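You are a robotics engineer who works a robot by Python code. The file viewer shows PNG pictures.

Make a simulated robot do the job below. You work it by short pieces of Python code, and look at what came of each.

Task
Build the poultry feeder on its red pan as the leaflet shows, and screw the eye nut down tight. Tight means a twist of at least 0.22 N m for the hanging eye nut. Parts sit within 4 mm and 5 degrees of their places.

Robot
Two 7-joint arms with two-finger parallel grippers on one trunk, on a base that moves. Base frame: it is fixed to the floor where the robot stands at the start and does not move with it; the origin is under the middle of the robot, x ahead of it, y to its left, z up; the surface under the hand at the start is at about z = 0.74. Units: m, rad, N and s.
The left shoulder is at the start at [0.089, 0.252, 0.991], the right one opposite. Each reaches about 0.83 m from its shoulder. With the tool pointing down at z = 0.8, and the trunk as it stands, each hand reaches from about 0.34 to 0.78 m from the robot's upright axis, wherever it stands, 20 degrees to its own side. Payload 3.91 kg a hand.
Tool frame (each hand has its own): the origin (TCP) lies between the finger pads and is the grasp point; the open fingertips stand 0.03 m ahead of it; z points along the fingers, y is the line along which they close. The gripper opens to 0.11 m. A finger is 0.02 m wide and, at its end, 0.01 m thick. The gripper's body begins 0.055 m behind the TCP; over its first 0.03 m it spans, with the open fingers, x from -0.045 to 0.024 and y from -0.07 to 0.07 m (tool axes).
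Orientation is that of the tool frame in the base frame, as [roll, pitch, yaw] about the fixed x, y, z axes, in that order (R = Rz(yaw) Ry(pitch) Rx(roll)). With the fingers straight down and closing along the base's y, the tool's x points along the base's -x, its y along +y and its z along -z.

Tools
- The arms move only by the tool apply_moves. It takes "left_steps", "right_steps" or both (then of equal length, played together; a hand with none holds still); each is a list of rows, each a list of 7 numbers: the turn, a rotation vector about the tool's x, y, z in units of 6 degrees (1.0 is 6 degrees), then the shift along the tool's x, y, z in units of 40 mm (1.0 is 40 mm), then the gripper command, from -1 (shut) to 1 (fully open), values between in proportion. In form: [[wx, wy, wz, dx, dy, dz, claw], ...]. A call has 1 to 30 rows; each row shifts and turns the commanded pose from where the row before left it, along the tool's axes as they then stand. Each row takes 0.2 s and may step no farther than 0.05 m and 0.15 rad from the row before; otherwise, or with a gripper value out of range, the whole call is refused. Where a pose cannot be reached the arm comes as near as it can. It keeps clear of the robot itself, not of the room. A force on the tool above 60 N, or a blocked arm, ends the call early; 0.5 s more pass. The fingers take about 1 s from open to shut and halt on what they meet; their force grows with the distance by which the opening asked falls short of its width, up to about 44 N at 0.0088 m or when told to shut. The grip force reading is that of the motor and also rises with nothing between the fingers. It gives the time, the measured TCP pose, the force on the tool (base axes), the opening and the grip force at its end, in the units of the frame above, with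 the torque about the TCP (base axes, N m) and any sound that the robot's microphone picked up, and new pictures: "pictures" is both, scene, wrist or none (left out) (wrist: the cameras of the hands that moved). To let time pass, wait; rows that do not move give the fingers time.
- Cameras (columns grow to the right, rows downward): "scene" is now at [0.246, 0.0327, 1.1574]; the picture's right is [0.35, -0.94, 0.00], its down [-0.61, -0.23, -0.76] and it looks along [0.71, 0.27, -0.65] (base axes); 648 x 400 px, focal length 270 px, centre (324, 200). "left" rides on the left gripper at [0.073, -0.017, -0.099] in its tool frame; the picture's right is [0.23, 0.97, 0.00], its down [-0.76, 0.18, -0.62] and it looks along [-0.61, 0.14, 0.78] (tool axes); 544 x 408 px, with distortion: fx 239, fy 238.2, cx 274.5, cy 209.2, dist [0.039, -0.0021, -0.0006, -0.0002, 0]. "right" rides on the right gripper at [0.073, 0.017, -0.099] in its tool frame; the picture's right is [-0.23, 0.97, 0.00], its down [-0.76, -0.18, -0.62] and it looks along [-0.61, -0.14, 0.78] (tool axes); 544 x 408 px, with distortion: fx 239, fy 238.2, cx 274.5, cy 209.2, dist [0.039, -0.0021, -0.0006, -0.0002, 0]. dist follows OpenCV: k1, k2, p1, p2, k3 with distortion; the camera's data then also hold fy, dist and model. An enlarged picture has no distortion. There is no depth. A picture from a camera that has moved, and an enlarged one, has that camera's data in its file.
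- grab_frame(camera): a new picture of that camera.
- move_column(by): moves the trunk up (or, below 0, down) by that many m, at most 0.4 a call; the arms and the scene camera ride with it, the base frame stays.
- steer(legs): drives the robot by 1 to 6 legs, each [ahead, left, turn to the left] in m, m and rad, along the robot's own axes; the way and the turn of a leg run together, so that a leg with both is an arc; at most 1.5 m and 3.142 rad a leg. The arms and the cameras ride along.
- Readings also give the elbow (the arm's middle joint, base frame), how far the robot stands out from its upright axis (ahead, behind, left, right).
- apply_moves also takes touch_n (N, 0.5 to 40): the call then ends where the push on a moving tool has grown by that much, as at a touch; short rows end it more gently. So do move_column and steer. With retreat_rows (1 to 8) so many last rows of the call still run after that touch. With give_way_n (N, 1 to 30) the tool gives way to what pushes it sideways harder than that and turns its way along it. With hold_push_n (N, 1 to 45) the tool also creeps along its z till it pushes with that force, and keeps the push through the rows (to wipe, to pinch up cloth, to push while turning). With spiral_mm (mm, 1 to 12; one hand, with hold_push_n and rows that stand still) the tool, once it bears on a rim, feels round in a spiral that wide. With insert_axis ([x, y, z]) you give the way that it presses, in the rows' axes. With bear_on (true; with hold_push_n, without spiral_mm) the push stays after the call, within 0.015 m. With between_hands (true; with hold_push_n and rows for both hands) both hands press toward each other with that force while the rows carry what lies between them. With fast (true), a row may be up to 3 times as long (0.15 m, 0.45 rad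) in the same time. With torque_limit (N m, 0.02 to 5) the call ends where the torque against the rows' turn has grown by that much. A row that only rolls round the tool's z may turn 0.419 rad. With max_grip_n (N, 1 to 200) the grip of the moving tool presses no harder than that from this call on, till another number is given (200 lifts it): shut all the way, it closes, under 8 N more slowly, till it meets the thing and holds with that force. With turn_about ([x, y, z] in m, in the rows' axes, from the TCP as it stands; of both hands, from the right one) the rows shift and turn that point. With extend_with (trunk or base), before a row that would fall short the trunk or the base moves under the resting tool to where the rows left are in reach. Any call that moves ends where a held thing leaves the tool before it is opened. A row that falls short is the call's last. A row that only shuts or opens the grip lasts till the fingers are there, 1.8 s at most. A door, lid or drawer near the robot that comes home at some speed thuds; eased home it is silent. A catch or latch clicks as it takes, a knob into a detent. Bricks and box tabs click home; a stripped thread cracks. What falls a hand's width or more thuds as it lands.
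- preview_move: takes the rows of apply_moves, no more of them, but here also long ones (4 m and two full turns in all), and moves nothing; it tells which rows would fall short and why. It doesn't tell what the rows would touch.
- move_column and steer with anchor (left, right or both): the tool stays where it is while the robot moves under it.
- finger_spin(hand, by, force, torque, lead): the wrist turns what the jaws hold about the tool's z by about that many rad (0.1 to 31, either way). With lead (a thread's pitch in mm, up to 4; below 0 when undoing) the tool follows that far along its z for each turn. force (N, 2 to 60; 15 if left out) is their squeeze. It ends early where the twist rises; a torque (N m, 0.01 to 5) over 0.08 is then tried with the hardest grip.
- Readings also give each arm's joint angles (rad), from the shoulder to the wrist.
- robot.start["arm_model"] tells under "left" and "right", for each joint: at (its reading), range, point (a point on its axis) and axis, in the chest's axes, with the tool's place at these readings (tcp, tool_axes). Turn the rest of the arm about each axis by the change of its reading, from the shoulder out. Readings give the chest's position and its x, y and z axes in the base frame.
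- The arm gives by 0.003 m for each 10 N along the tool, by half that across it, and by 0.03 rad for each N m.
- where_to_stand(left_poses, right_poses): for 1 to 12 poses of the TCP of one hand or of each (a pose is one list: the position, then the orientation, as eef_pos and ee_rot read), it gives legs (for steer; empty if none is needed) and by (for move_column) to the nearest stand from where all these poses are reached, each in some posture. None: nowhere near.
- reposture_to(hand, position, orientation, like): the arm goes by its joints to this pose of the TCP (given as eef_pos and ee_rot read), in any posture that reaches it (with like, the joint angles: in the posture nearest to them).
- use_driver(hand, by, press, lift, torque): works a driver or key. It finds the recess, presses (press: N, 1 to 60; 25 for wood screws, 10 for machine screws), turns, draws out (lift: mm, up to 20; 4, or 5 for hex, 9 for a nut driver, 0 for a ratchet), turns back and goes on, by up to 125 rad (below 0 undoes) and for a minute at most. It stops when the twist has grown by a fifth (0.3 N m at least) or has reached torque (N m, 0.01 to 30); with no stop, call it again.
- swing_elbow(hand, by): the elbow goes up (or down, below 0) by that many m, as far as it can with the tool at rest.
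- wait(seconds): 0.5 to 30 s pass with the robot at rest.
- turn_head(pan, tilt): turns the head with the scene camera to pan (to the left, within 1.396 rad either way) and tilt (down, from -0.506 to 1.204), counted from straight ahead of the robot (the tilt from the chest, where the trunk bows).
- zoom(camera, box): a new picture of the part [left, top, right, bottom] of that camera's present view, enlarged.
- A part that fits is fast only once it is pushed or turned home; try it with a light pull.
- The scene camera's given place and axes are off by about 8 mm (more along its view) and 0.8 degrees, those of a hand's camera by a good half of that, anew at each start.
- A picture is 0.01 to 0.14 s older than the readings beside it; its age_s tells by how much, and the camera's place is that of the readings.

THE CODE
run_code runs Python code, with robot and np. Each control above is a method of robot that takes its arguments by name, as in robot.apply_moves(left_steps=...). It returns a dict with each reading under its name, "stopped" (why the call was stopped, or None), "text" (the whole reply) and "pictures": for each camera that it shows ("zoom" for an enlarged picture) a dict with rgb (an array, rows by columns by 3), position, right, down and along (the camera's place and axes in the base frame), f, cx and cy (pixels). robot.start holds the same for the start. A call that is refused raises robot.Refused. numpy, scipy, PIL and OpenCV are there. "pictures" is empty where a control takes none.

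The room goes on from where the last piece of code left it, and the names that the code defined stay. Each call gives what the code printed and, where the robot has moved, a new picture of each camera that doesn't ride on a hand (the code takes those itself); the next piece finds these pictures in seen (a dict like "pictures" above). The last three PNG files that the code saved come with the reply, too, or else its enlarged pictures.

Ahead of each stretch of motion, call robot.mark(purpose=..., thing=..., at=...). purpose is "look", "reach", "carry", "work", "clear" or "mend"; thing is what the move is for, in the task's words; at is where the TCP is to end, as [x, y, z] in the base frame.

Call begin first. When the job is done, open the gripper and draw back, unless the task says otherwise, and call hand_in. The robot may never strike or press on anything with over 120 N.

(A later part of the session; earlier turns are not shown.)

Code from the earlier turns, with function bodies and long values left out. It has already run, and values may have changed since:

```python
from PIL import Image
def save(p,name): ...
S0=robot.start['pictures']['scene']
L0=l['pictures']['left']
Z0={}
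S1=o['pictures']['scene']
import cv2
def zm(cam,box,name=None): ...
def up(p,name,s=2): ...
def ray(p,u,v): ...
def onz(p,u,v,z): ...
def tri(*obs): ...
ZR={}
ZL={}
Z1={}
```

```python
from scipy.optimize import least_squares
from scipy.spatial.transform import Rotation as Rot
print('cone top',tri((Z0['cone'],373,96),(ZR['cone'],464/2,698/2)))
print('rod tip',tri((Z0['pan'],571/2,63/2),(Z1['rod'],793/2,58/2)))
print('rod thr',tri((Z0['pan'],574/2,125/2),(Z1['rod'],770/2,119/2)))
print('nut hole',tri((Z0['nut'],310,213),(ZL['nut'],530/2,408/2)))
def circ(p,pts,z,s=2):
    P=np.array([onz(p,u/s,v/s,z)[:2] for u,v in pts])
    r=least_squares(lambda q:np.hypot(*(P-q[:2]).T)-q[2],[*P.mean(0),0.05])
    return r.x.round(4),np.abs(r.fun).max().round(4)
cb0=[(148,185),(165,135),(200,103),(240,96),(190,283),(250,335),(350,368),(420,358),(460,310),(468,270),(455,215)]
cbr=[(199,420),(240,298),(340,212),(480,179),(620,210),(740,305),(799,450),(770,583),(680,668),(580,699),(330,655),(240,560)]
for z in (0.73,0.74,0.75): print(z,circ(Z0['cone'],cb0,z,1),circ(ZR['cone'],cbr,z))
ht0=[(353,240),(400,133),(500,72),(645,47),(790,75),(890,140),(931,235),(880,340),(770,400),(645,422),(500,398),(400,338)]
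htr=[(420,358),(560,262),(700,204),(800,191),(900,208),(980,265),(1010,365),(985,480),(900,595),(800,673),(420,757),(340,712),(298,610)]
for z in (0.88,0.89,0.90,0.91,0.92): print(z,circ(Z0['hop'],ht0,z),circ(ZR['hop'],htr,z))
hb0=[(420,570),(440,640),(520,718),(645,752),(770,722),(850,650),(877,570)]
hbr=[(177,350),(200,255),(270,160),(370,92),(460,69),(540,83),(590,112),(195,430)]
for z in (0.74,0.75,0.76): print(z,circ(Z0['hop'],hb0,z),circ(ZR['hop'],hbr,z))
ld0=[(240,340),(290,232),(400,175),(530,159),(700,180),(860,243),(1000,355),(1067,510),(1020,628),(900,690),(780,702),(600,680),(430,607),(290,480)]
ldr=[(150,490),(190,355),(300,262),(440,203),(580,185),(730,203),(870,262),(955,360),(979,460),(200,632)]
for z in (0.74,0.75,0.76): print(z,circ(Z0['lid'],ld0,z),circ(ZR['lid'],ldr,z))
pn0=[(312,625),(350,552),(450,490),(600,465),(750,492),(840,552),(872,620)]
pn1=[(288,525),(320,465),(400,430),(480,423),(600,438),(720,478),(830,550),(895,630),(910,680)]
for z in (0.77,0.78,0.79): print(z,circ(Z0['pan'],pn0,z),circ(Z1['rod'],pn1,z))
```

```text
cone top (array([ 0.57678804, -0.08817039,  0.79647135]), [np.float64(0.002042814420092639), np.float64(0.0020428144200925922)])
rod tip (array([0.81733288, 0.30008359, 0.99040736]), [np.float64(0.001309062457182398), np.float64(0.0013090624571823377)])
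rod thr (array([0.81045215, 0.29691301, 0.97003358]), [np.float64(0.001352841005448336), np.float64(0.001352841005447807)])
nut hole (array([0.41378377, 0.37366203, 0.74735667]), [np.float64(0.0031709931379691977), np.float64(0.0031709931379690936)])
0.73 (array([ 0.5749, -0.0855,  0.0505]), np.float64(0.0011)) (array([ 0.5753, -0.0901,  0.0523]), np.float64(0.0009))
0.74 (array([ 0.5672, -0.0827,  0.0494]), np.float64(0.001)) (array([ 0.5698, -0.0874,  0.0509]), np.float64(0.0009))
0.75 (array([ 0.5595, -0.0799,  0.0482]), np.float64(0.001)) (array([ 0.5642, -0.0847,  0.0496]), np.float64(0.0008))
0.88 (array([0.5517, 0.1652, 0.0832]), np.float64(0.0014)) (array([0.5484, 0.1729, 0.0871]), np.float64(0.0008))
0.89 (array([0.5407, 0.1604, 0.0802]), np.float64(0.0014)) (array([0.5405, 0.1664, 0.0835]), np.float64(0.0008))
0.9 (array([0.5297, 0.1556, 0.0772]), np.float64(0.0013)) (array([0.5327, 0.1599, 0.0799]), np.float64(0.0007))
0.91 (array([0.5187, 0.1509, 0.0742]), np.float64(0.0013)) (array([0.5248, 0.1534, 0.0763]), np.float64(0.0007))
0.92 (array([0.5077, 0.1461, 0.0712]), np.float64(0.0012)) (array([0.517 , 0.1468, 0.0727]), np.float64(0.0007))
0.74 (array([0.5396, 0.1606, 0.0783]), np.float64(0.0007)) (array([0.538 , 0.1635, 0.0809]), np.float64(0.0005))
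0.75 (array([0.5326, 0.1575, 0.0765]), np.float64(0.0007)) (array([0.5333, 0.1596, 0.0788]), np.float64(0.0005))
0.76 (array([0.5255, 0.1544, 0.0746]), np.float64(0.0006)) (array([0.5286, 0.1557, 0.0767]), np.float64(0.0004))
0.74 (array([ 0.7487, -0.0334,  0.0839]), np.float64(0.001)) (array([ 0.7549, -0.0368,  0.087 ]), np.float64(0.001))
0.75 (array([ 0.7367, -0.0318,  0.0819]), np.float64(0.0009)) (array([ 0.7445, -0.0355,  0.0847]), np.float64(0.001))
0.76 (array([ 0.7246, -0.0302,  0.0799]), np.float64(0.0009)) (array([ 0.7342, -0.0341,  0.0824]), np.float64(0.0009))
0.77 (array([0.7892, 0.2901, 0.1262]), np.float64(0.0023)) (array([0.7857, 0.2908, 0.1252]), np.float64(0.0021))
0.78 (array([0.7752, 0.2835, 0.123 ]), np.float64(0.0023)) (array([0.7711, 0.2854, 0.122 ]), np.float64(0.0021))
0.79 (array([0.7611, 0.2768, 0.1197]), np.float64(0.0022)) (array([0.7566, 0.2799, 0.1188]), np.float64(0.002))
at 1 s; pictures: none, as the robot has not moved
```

```python
def proj(p,X):
    X=np.atleast_2d(X)-np.array(p['position'])
    z=X@np.array(p['along']);x=X@np.array(p['right'])/z;y=X@np.array(p['down'])/z
    if p.get('dist') is not None:
        k1,k2,p1,p2,k3=p['dist'];r2=x*x+y*y;g=1+k1*r2+k2*r2**2+k3*r2**3
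        x,y=x*g+2*p1*x*y+p2*(r2+2*x*x),y*g+p1*(r2+2*y*y)+2*p2*x*y
    return np.c_[p['f']*x+p['cx'],p.get('fy',p['f'])*y+p['cy']],z
def top(p,z,x0=0,x1=1.2,y0=-0.5,y1=1.1,res=0.002):
    xs=np.arange(x1,x0,-res);ys=np.arange(y1,y0,-res)
    YY,XX=np.meshgrid(ys,xs)
    uv,d=proj(p,np.c_[XX.ravel(),YY.ravel(),np.full(XX.size,z)]);uv[d<0.01]=-10
    im=cv2.remap(p['rgb'],(uv[:,0]-.5).reshape(XX.shape).astype('f4'),(uv[:,1]-.5).reshape(XX.shape).astype('f4'),cv2.INTER_LINEAR)
    for x in np.arange(np.ceil(x0*10)/10,x1,0.1):
        r=int((x1-x)/res);cv2.line(im,(0,r),(im.shape[1],r),(0,90,255),1);cv2.putText(im,'%.1f'%x,(2,r-2),0,0.4,(255,255,0))
    for y in np.arange(np.ceil(y0*10)/10,y1,0.1):
        c=int((y1-y)/res);cv2.line(im,(c,0),(c,im.shape[0]),(0,90,255),1);cv2.putText(im,'%.1f'%y,(c+2,12),0,0.4,(255,255,0))
    return im
Image.fromarray(np.vstack([top(S0,0.74),top(S1,0.74)])).save('top.png')
print('leaflet bottom',onz(S1,272,257,.74),onz(S1,185,180,.74),onz(S1,333,216,.74))
print('table',onz(S1,154,190,.74),onz(S1,438,398,.74),onz(S0,556,358,.74),onz(S0,452,141,.74),onz(S0,130,130,.74))
rg1=[(275,612),(400,670),(520,697),(640,702),(800,687),(940,638),(1040,565),(1080,480)]
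print('ring bottom',circ(Z1['ring'],rg1,0.74))
rg1t=[(285,567),(400,620),(520,648),(640,654),(800,638),(940,590),(1040,520),(1081,435),(1040,350),(940,280),(800,231),(480,215)]
for z in (0.75,0.755,0.76):print('ring top',circ(Z1['ring'],rg1t,z))
ri=[(370,440),(450,477),(600,496),(750,484),(860,438),(905,370),(870,298),(780,260),(705,243),(510,241),(400,273)]
rii=[(357,385),(400,430),(500,468),(620,480),(750,466),(840,425),(876,360),(840,305),(760,270),(490,258),(400,295)]
for z in (0.76,0.77,0.78):print('ring inner',circ(Z1['ring'],ri,z),circ(Z1['ring'],rii,z))
print('leaflet top right',tri((S1,322.4,112.5),(L0,322,275)))
```

```text
leaflet bottom [0.34175261 0.43464231 0.74      ] [0.27005519 0.8373317  0.74      ] [0.51899304 0.46388977 0.74      ]
table [0.18912814 0.83419467 0.74      ] [0.40920302 0.09083747 0.74      ] [ 0.49847067 -0.22311675  0.74      ] [ 1.12663682 -0.07678337  0.74      ] [0.81966933 0.96306817 0.74      ]
ring bottom (array([0.6895, 0.6939, 0.1215]), np.float64(0.0014))
ring top (array([0.6945, 0.7048, 0.1257]), np.float64(0.0045))
ring top (array([0.6886, 0.6971, 0.1242]), np.float64(0.0044))
ring top (array([0.6828, 0.6895, 0.1227]), np.float64(0.0044))
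ring inner (array([0.6993, 0.7125, 0.0792]), np.float64(0.0026)) (array([0.6997, 0.7127, 0.0706]), np.float64(0.0017))
ring inner (array([0.6872, 0.6967, 0.0772]), np.float64(0.0025)) (array([0.6877, 0.6969, 0.0689]), np.float64(0.0016))
ring inner (array([0.6752, 0.6809, 0.0752]), np.float64(0.0025)) (array([0.6756, 0.6811, 0.0671]), np.float64(0.0016))
leaflet top right (array([0.49621617, 0.47178517, 0.99458607]), [np.float64(0.002240022487540941), np.float64(0.0022400224875410695)])
at 1 s; pictures: top.png
```

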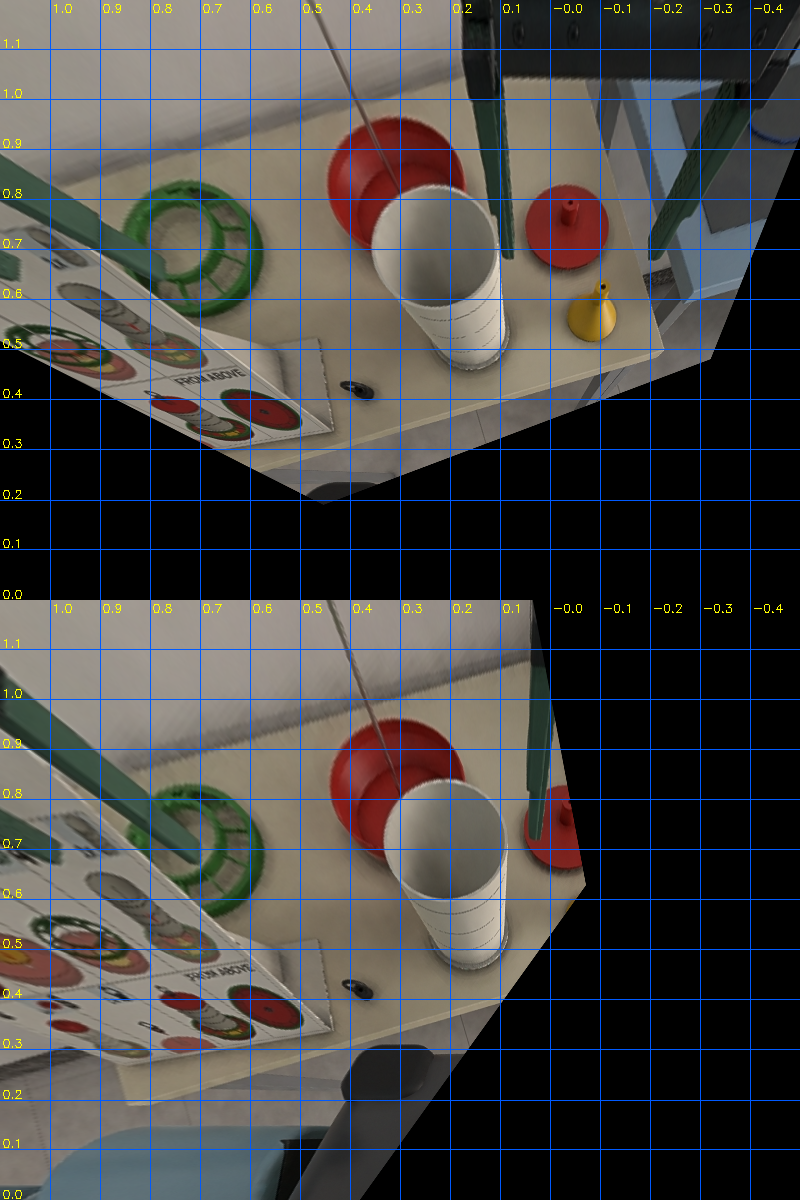

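```python
def Rdown(yaw):
    # fingers down; tool x points along -(cos yaw, sin yaw): yaw=0 is the start attitude
    return Rot.from_euler('z',yaw).as_matrix()@np.diag([-1.,1,-1])
def Rtilt(az,th,camup=True):
    z=np.array([np.sin(th)*np.cos(az),np.sin(th)*np.sin(az),-np.cos(th)])
    x=np.array([np.cos(th)*np.cos(az),np.cos(th)*np.sin(az),np.sin(th)])*(1 if camup else -1)
    return np.c_[x,np.cross(z,x),z]
def pose(p,R): return [float(a) for a in p]+[float(a) for a in Rot.from_matrix(R).as_euler('xyz')]
D=np.radians
PAN=np.array([0.770,0.283])
Rc=Rtilt(D(65),D(62))
rp=[pose([.572,-.086,.795],Rc),pose([*PAN,1.07],Rc),pose([*PAN,.80],Rc),
    pose([.735,-.032,.79],Rdown(0.3)),pose([*PAN,1.05],Rdown(0.3)),
    pose([.535+.02,.158-.075,.90],Rdown(0.3)),pose([PAN[0]+.02,PAN[1]-.075,1.17],Rdown(0.3))]
lp=[pose([.688-.033,.695+.112,.775],Rdown(0.3)),pose([PAN[0]-.033,PAN[1]+.112,1.06],Rdown(0.3)),pose([PAN[0]-.033,PAN[1]+.112,.81],Rdown(0.3)),pose([.41,.37,.78],Rdown(0.3)),pose([*PAN,1.03],Rdown(0.3))]
for a in (dict(right_poses=rp),dict(left_poses=lp),dict(left_poses=lp,right_poses=rp),dict(right_poses=rp[:3]),dict(right_poses=rp[3:5]),dict(right_poses=rp[5:])):
    o=robot.where_to_stand(**a);print(o['text'])
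```

```text
legs: [[0.3, 0.225, 0.0]]
by: 0.2
legs: [[0.225, 0.3, 0.0], [0.0, 0.0, -0.262]]
by: 0.2
legs: [[0.225, 0.3, 0.0]]
by: 0.2
legs: [[0.15, 0.225, 0.0]]
by: 0.0
legs: [[0.3, 0.3, 0.0]]
by: 0.1
legs: [[0.3, 0.225, 0.0]]
by: 0.2
at 1 s; pictures: scene
```

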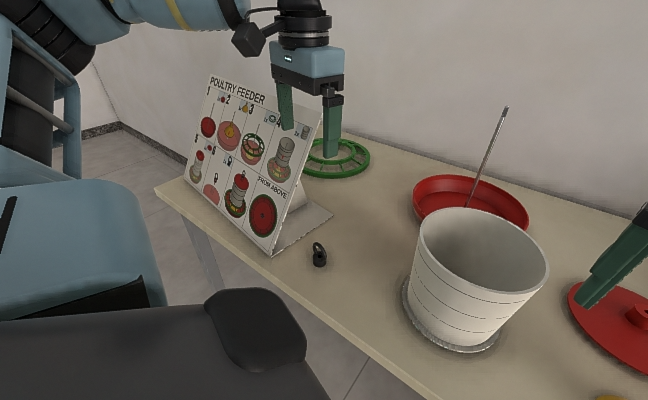

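```python
robot.mark(purpose='reach',thing='feeder parts',at=[0.4331,-0.0037,1.2242])
o=robot.move_column(by=0.2);print(o['text'])
robot.mark(purpose='look',thing='table edge',at=o['right_eef_pos'])
o=robot.turn_head(pan=0.1,tilt=1.1);print(o['text']);S2=o['pictures']['scene']
print({k:v for k,v in S2.items() if k!='rgb'})
ST=o
```

```text
t: 4.4
left_eef_pos: [0.4168, 0.4108, 1.218]
left_ee_rot: [-3.14, -0.001, 3.141]
left_force: [0.4, 0.2, 0.0]
left_ft_torque: [0.02, -0.03, -0.03]
left_grip_width: 0.11
left_grip_force: 0.1
left_joint angles: [0.115, 2.201, 0.463, 1.756, 2.196, -1.592, 0.417]
left_elbow: [0.1242, 0.5133, 1.3835]
right_eef_pos: [0.4325, -0.0025, 1.2221]
right_ee_rot: [-3.142, -0.005, -3.141]
right_force: [0.1, 0.2, -0.7]
right_ft_torque: [-0.03, 0.01, 0.0]
right_grip_width: 0.1102
right_grip_force: 0.1
right_joint angles: [2.162, 0.143, -1.169, 1.497, -1.351, 2.011, -1.691]
right_elbow: [0.3716, -0.2747, 1.2762]
trunk travel left (down, up): [-0.45, 0.064]
robot x, y, heading: [-0.0013, 0.0007, 0.0]
stands out: [0.482, 0.28, 0.592, 0.343]
chest position: [0.0298, 0.0001, 1.198]
chest axes: [[0.9338, -0.0001, -0.3577], [0.0, 1.0, -0.0001], [0.3577, 0.0001, 0.9338]]
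head pan, tilt: [0.948, 0.651]
t: 6.0
left_eef_pos: [0.4157, 0.4095, 1.2183]
left_ee_rot: [-3.14, 0.0, 3.141]
left_force: [0.2, 0.3, -0.2]
left_ft_torque: [0.01, -0.01, -0.01]
left_grip_width: 0.11
left_grip_force: 0.1
left_joint angles: [0.119, 2.199, 0.463, 1.756, 2.196, -1.593, 0.419]
left_elbow: [0.1235, 0.5134, 1.3833]
right_eef_pos: [0.4325, -0.0014, 1.223]
right_ee_rot: [-3.142, -0.004, -3.141]
right_force: [-0.3, -1.1, 0.8]
right_ft_torque: [0.04, 0.04, 0.0]
right_grip_width: 0.1102
right_grip_force: 0.0
right_joint angles: [2.164, 0.143, -1.169, 1.499, -1.351, 2.011, -1.691]
right_elbow: [0.3703, -0.2705, 1.277]
trunk travel left (down, up): [-0.45, 0.064]
robot x, y, heading: [-0.0014, 0.0007, 0.0]
stands out: [0.481, 0.28, 0.592, 0.343]
chest position: [0.0294, -0.0001, 1.1981]
chest axes: [[0.9339, 0.0, -0.3574], [0.0, 1.0, 0.0], [0.3574, 0.0, 0.9339]]
head pan, tilt: [0.099, 1.098]
{'position': array([0.1534, 0.0068, 1.3383]), 'right': array([ 0.0999, -0.995 ,  0.    ]), 'down': array([-0.886 , -0.0889, -0.4551]), 'along': array([ 0.4528,  0.0455, -0.8904]), 'f': 269.6, 'cx': 324.0, 'cy': 200.0, 'age_s': 0.036}
at 6 s; pictures: scene
```

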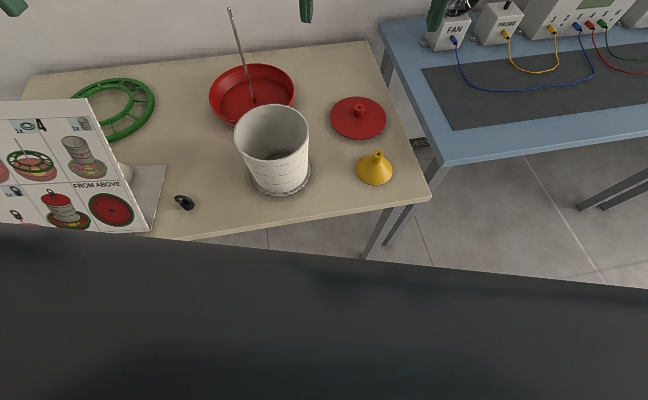

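```python
Z2={}
Z2['pan']=zm('scene',[172,30,334,130]);Z2['rod']=zm('scene',[180,0,288,67]);Z2['hop']=zm('scene',[192,98,354,198])
Z2['lid']=zm('scene',[305,85,413,152]);Z2['cone']=zm('scene',[320,135,428,202]);Z2['ring']=zm('scene',[60,75,168,142]);Z2['nut']=zm('scene',[130,170,238,237])
up(Z2['pan'],'a.png');up(Z2['rod'],'b.png');up(Z2['hop'],'c.png')
print(robot.where_to_stand(right_poses=[pose([1.25,0.3,0.9],Rdown(0.3))])['text'])
```

```text
legs: None
by: None
at 6 s; pictures: scene, a.png, b.png, c.png
```

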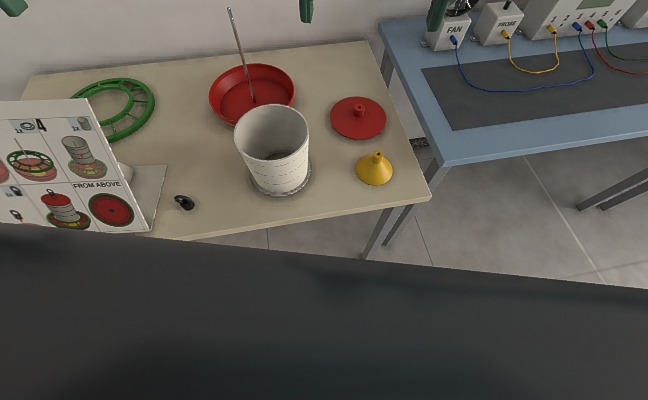

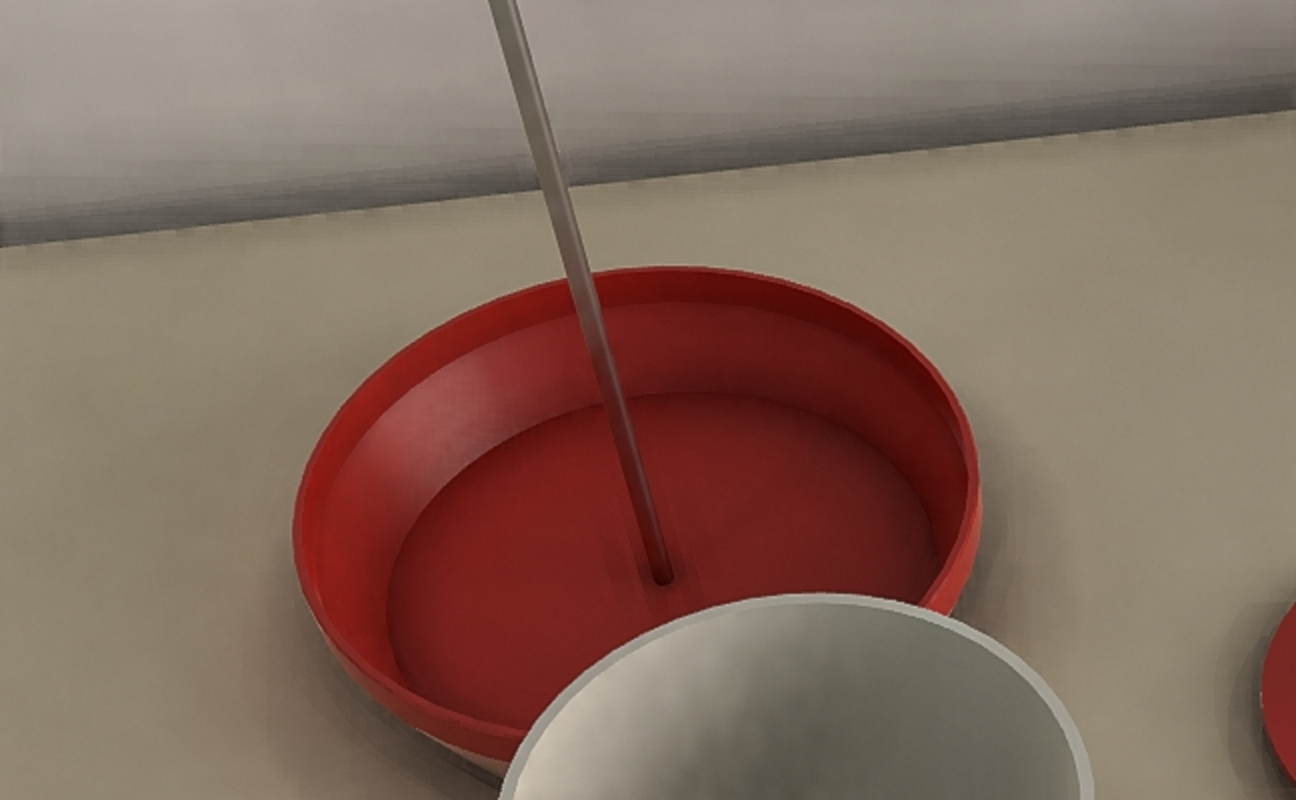

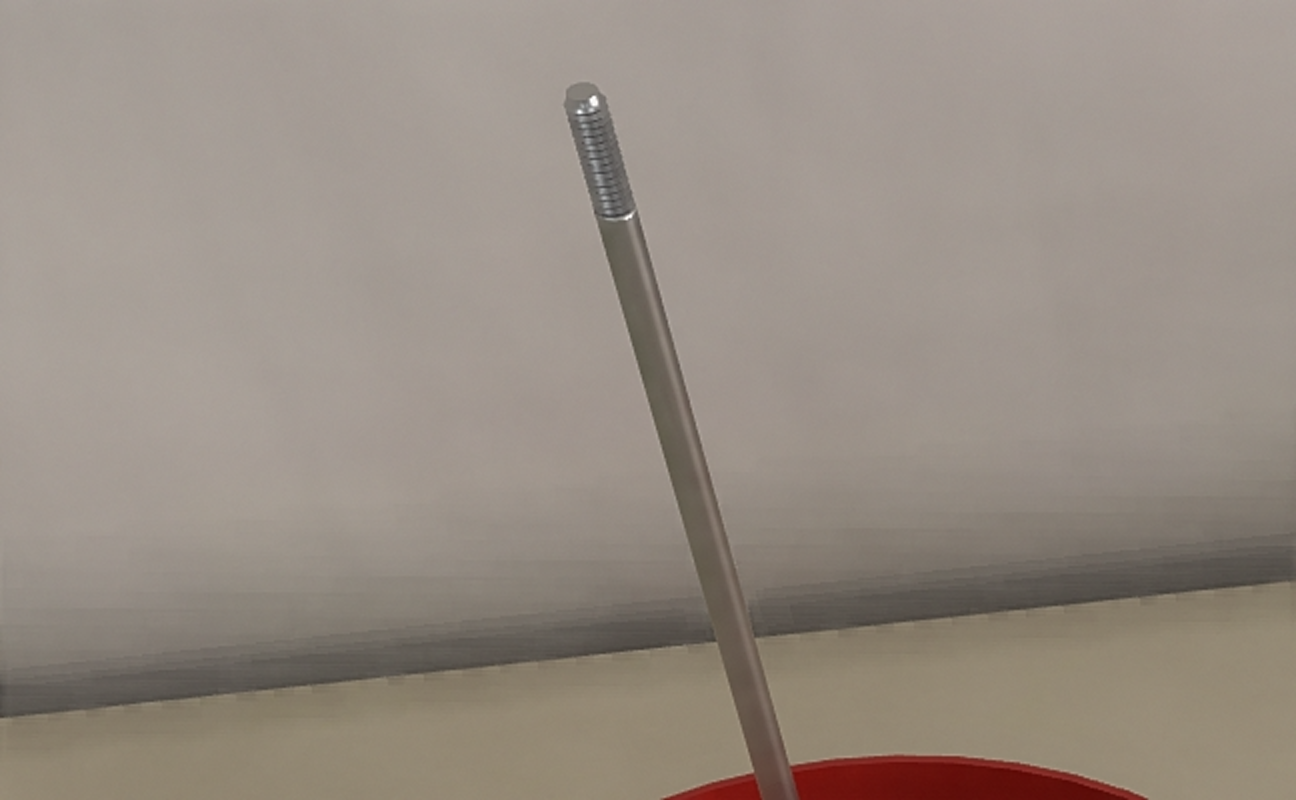

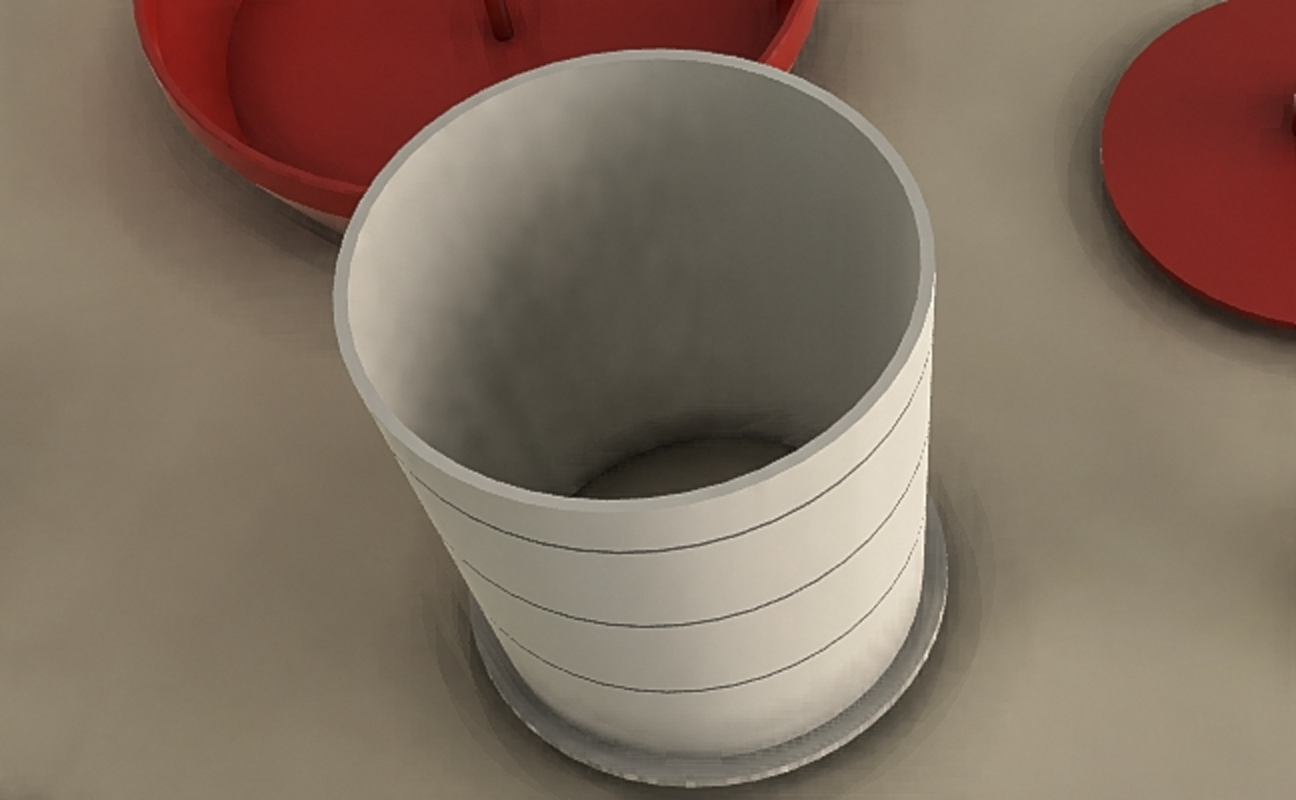

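```python
up(Z2['lid'],'a.png');up(Z2['cone'],'b.png');up(Z2['ring'],'c.png')
```

```text
at 6 s; pictures: a.png, b.png, c.png
```

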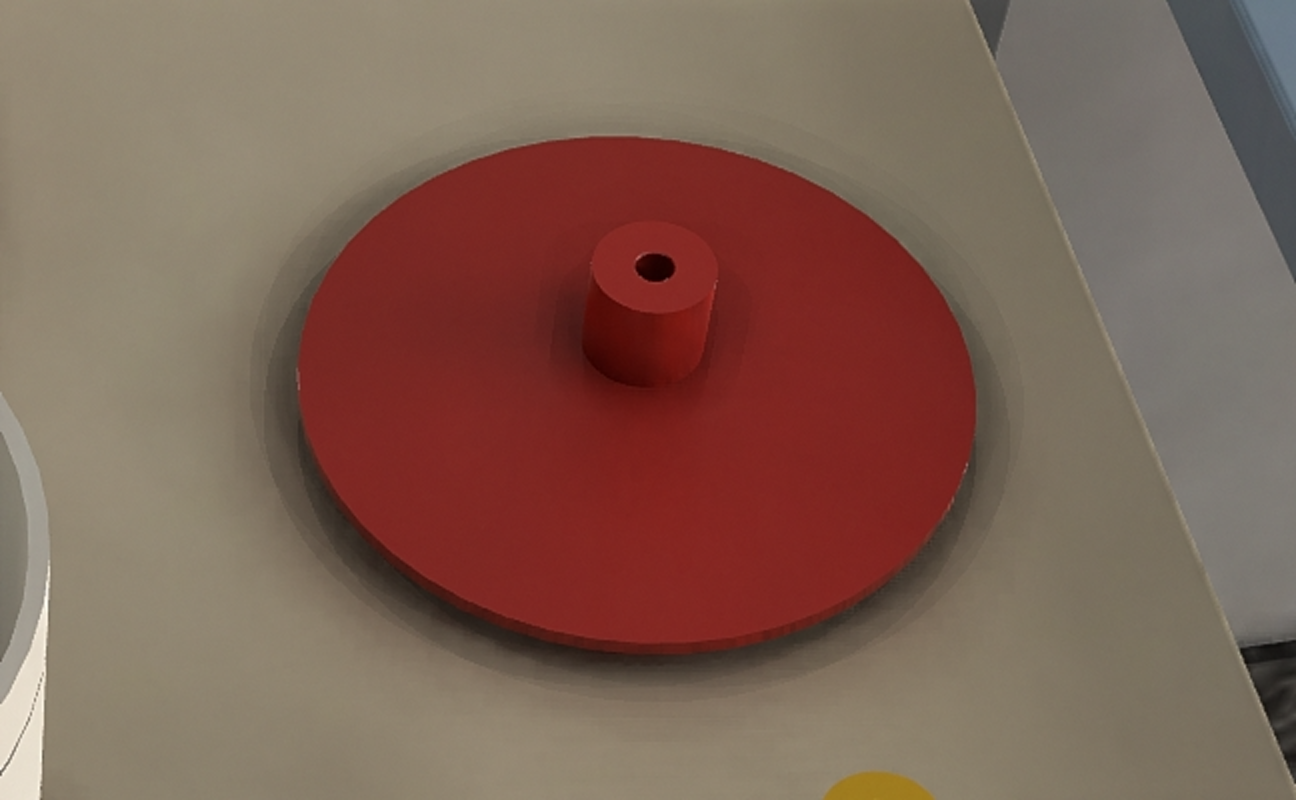

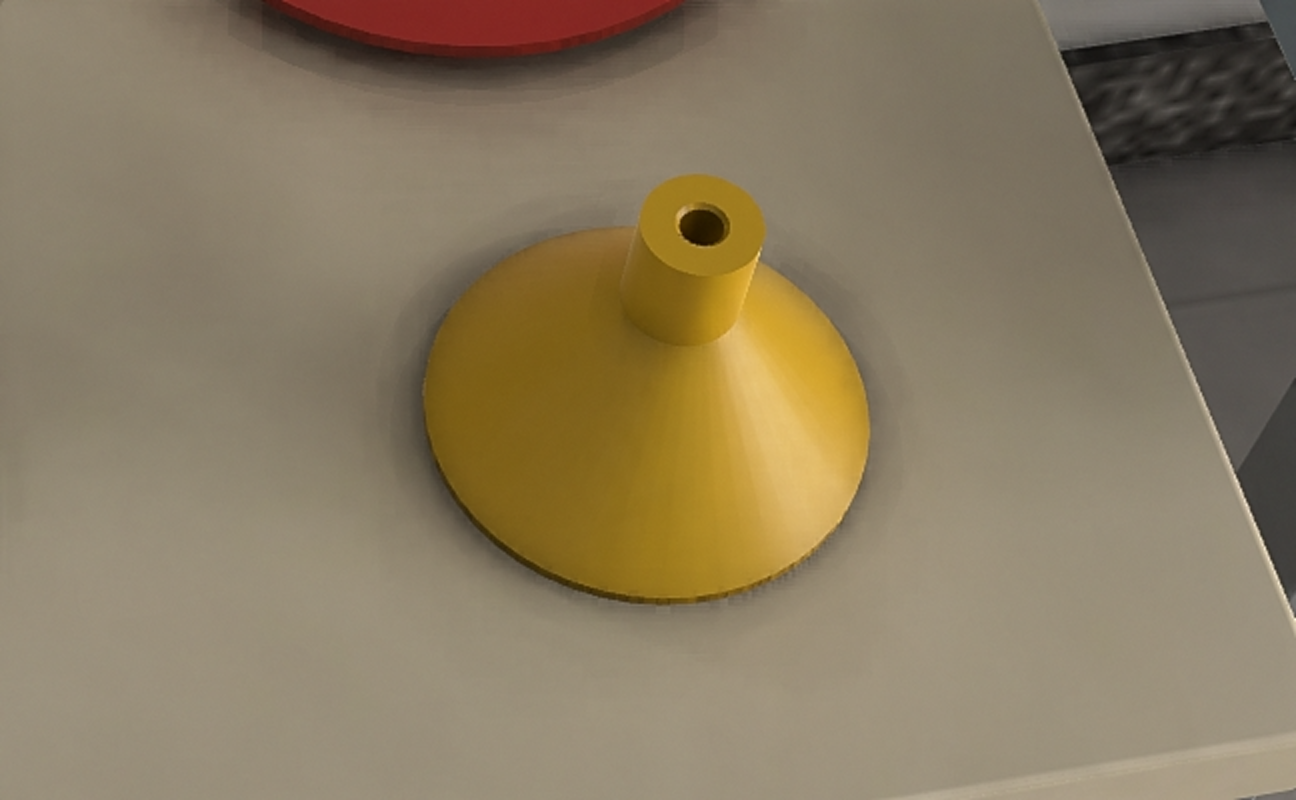

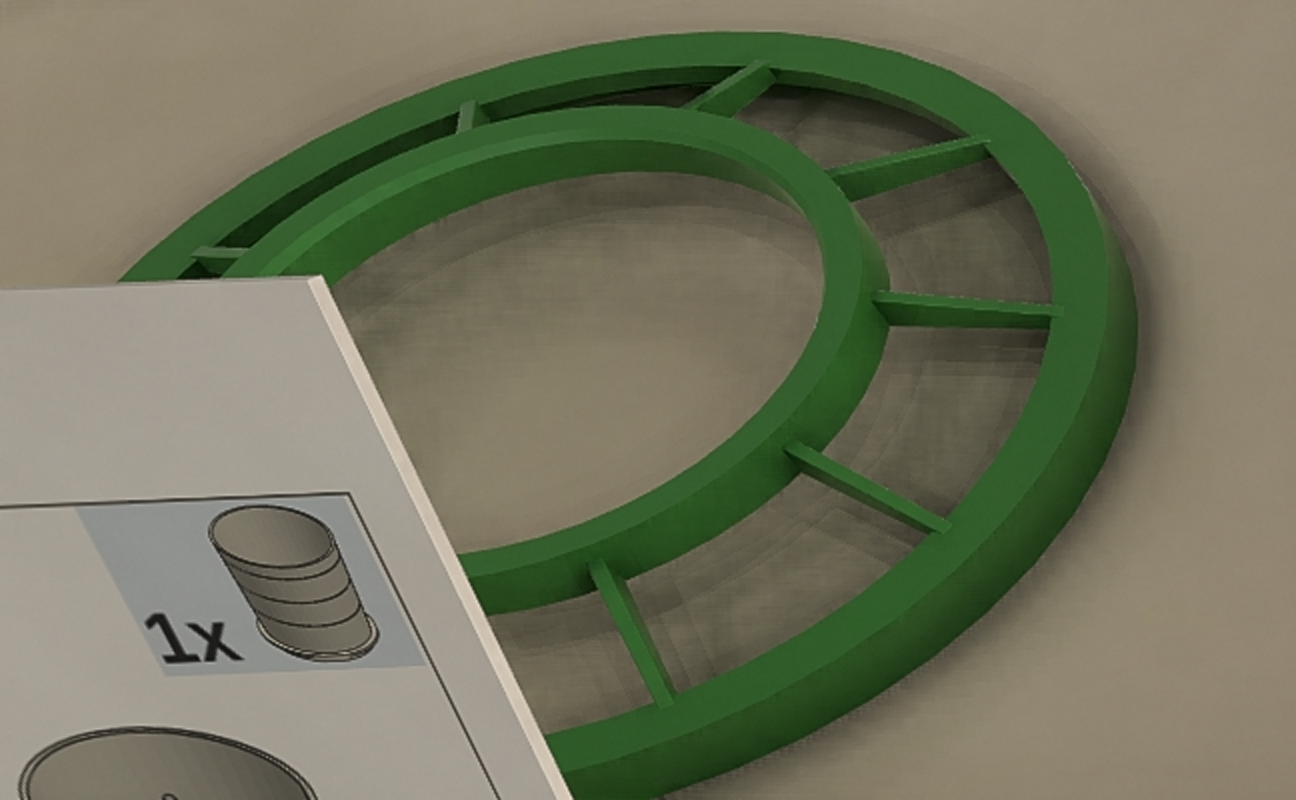

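```python
up(Z2['nut'],'a.png');up(Z1['nut'],'b.png');up(Z0['cone'],'c.png')
```

```text
at 6 s; pictures: a.png, b.png, c.png
```

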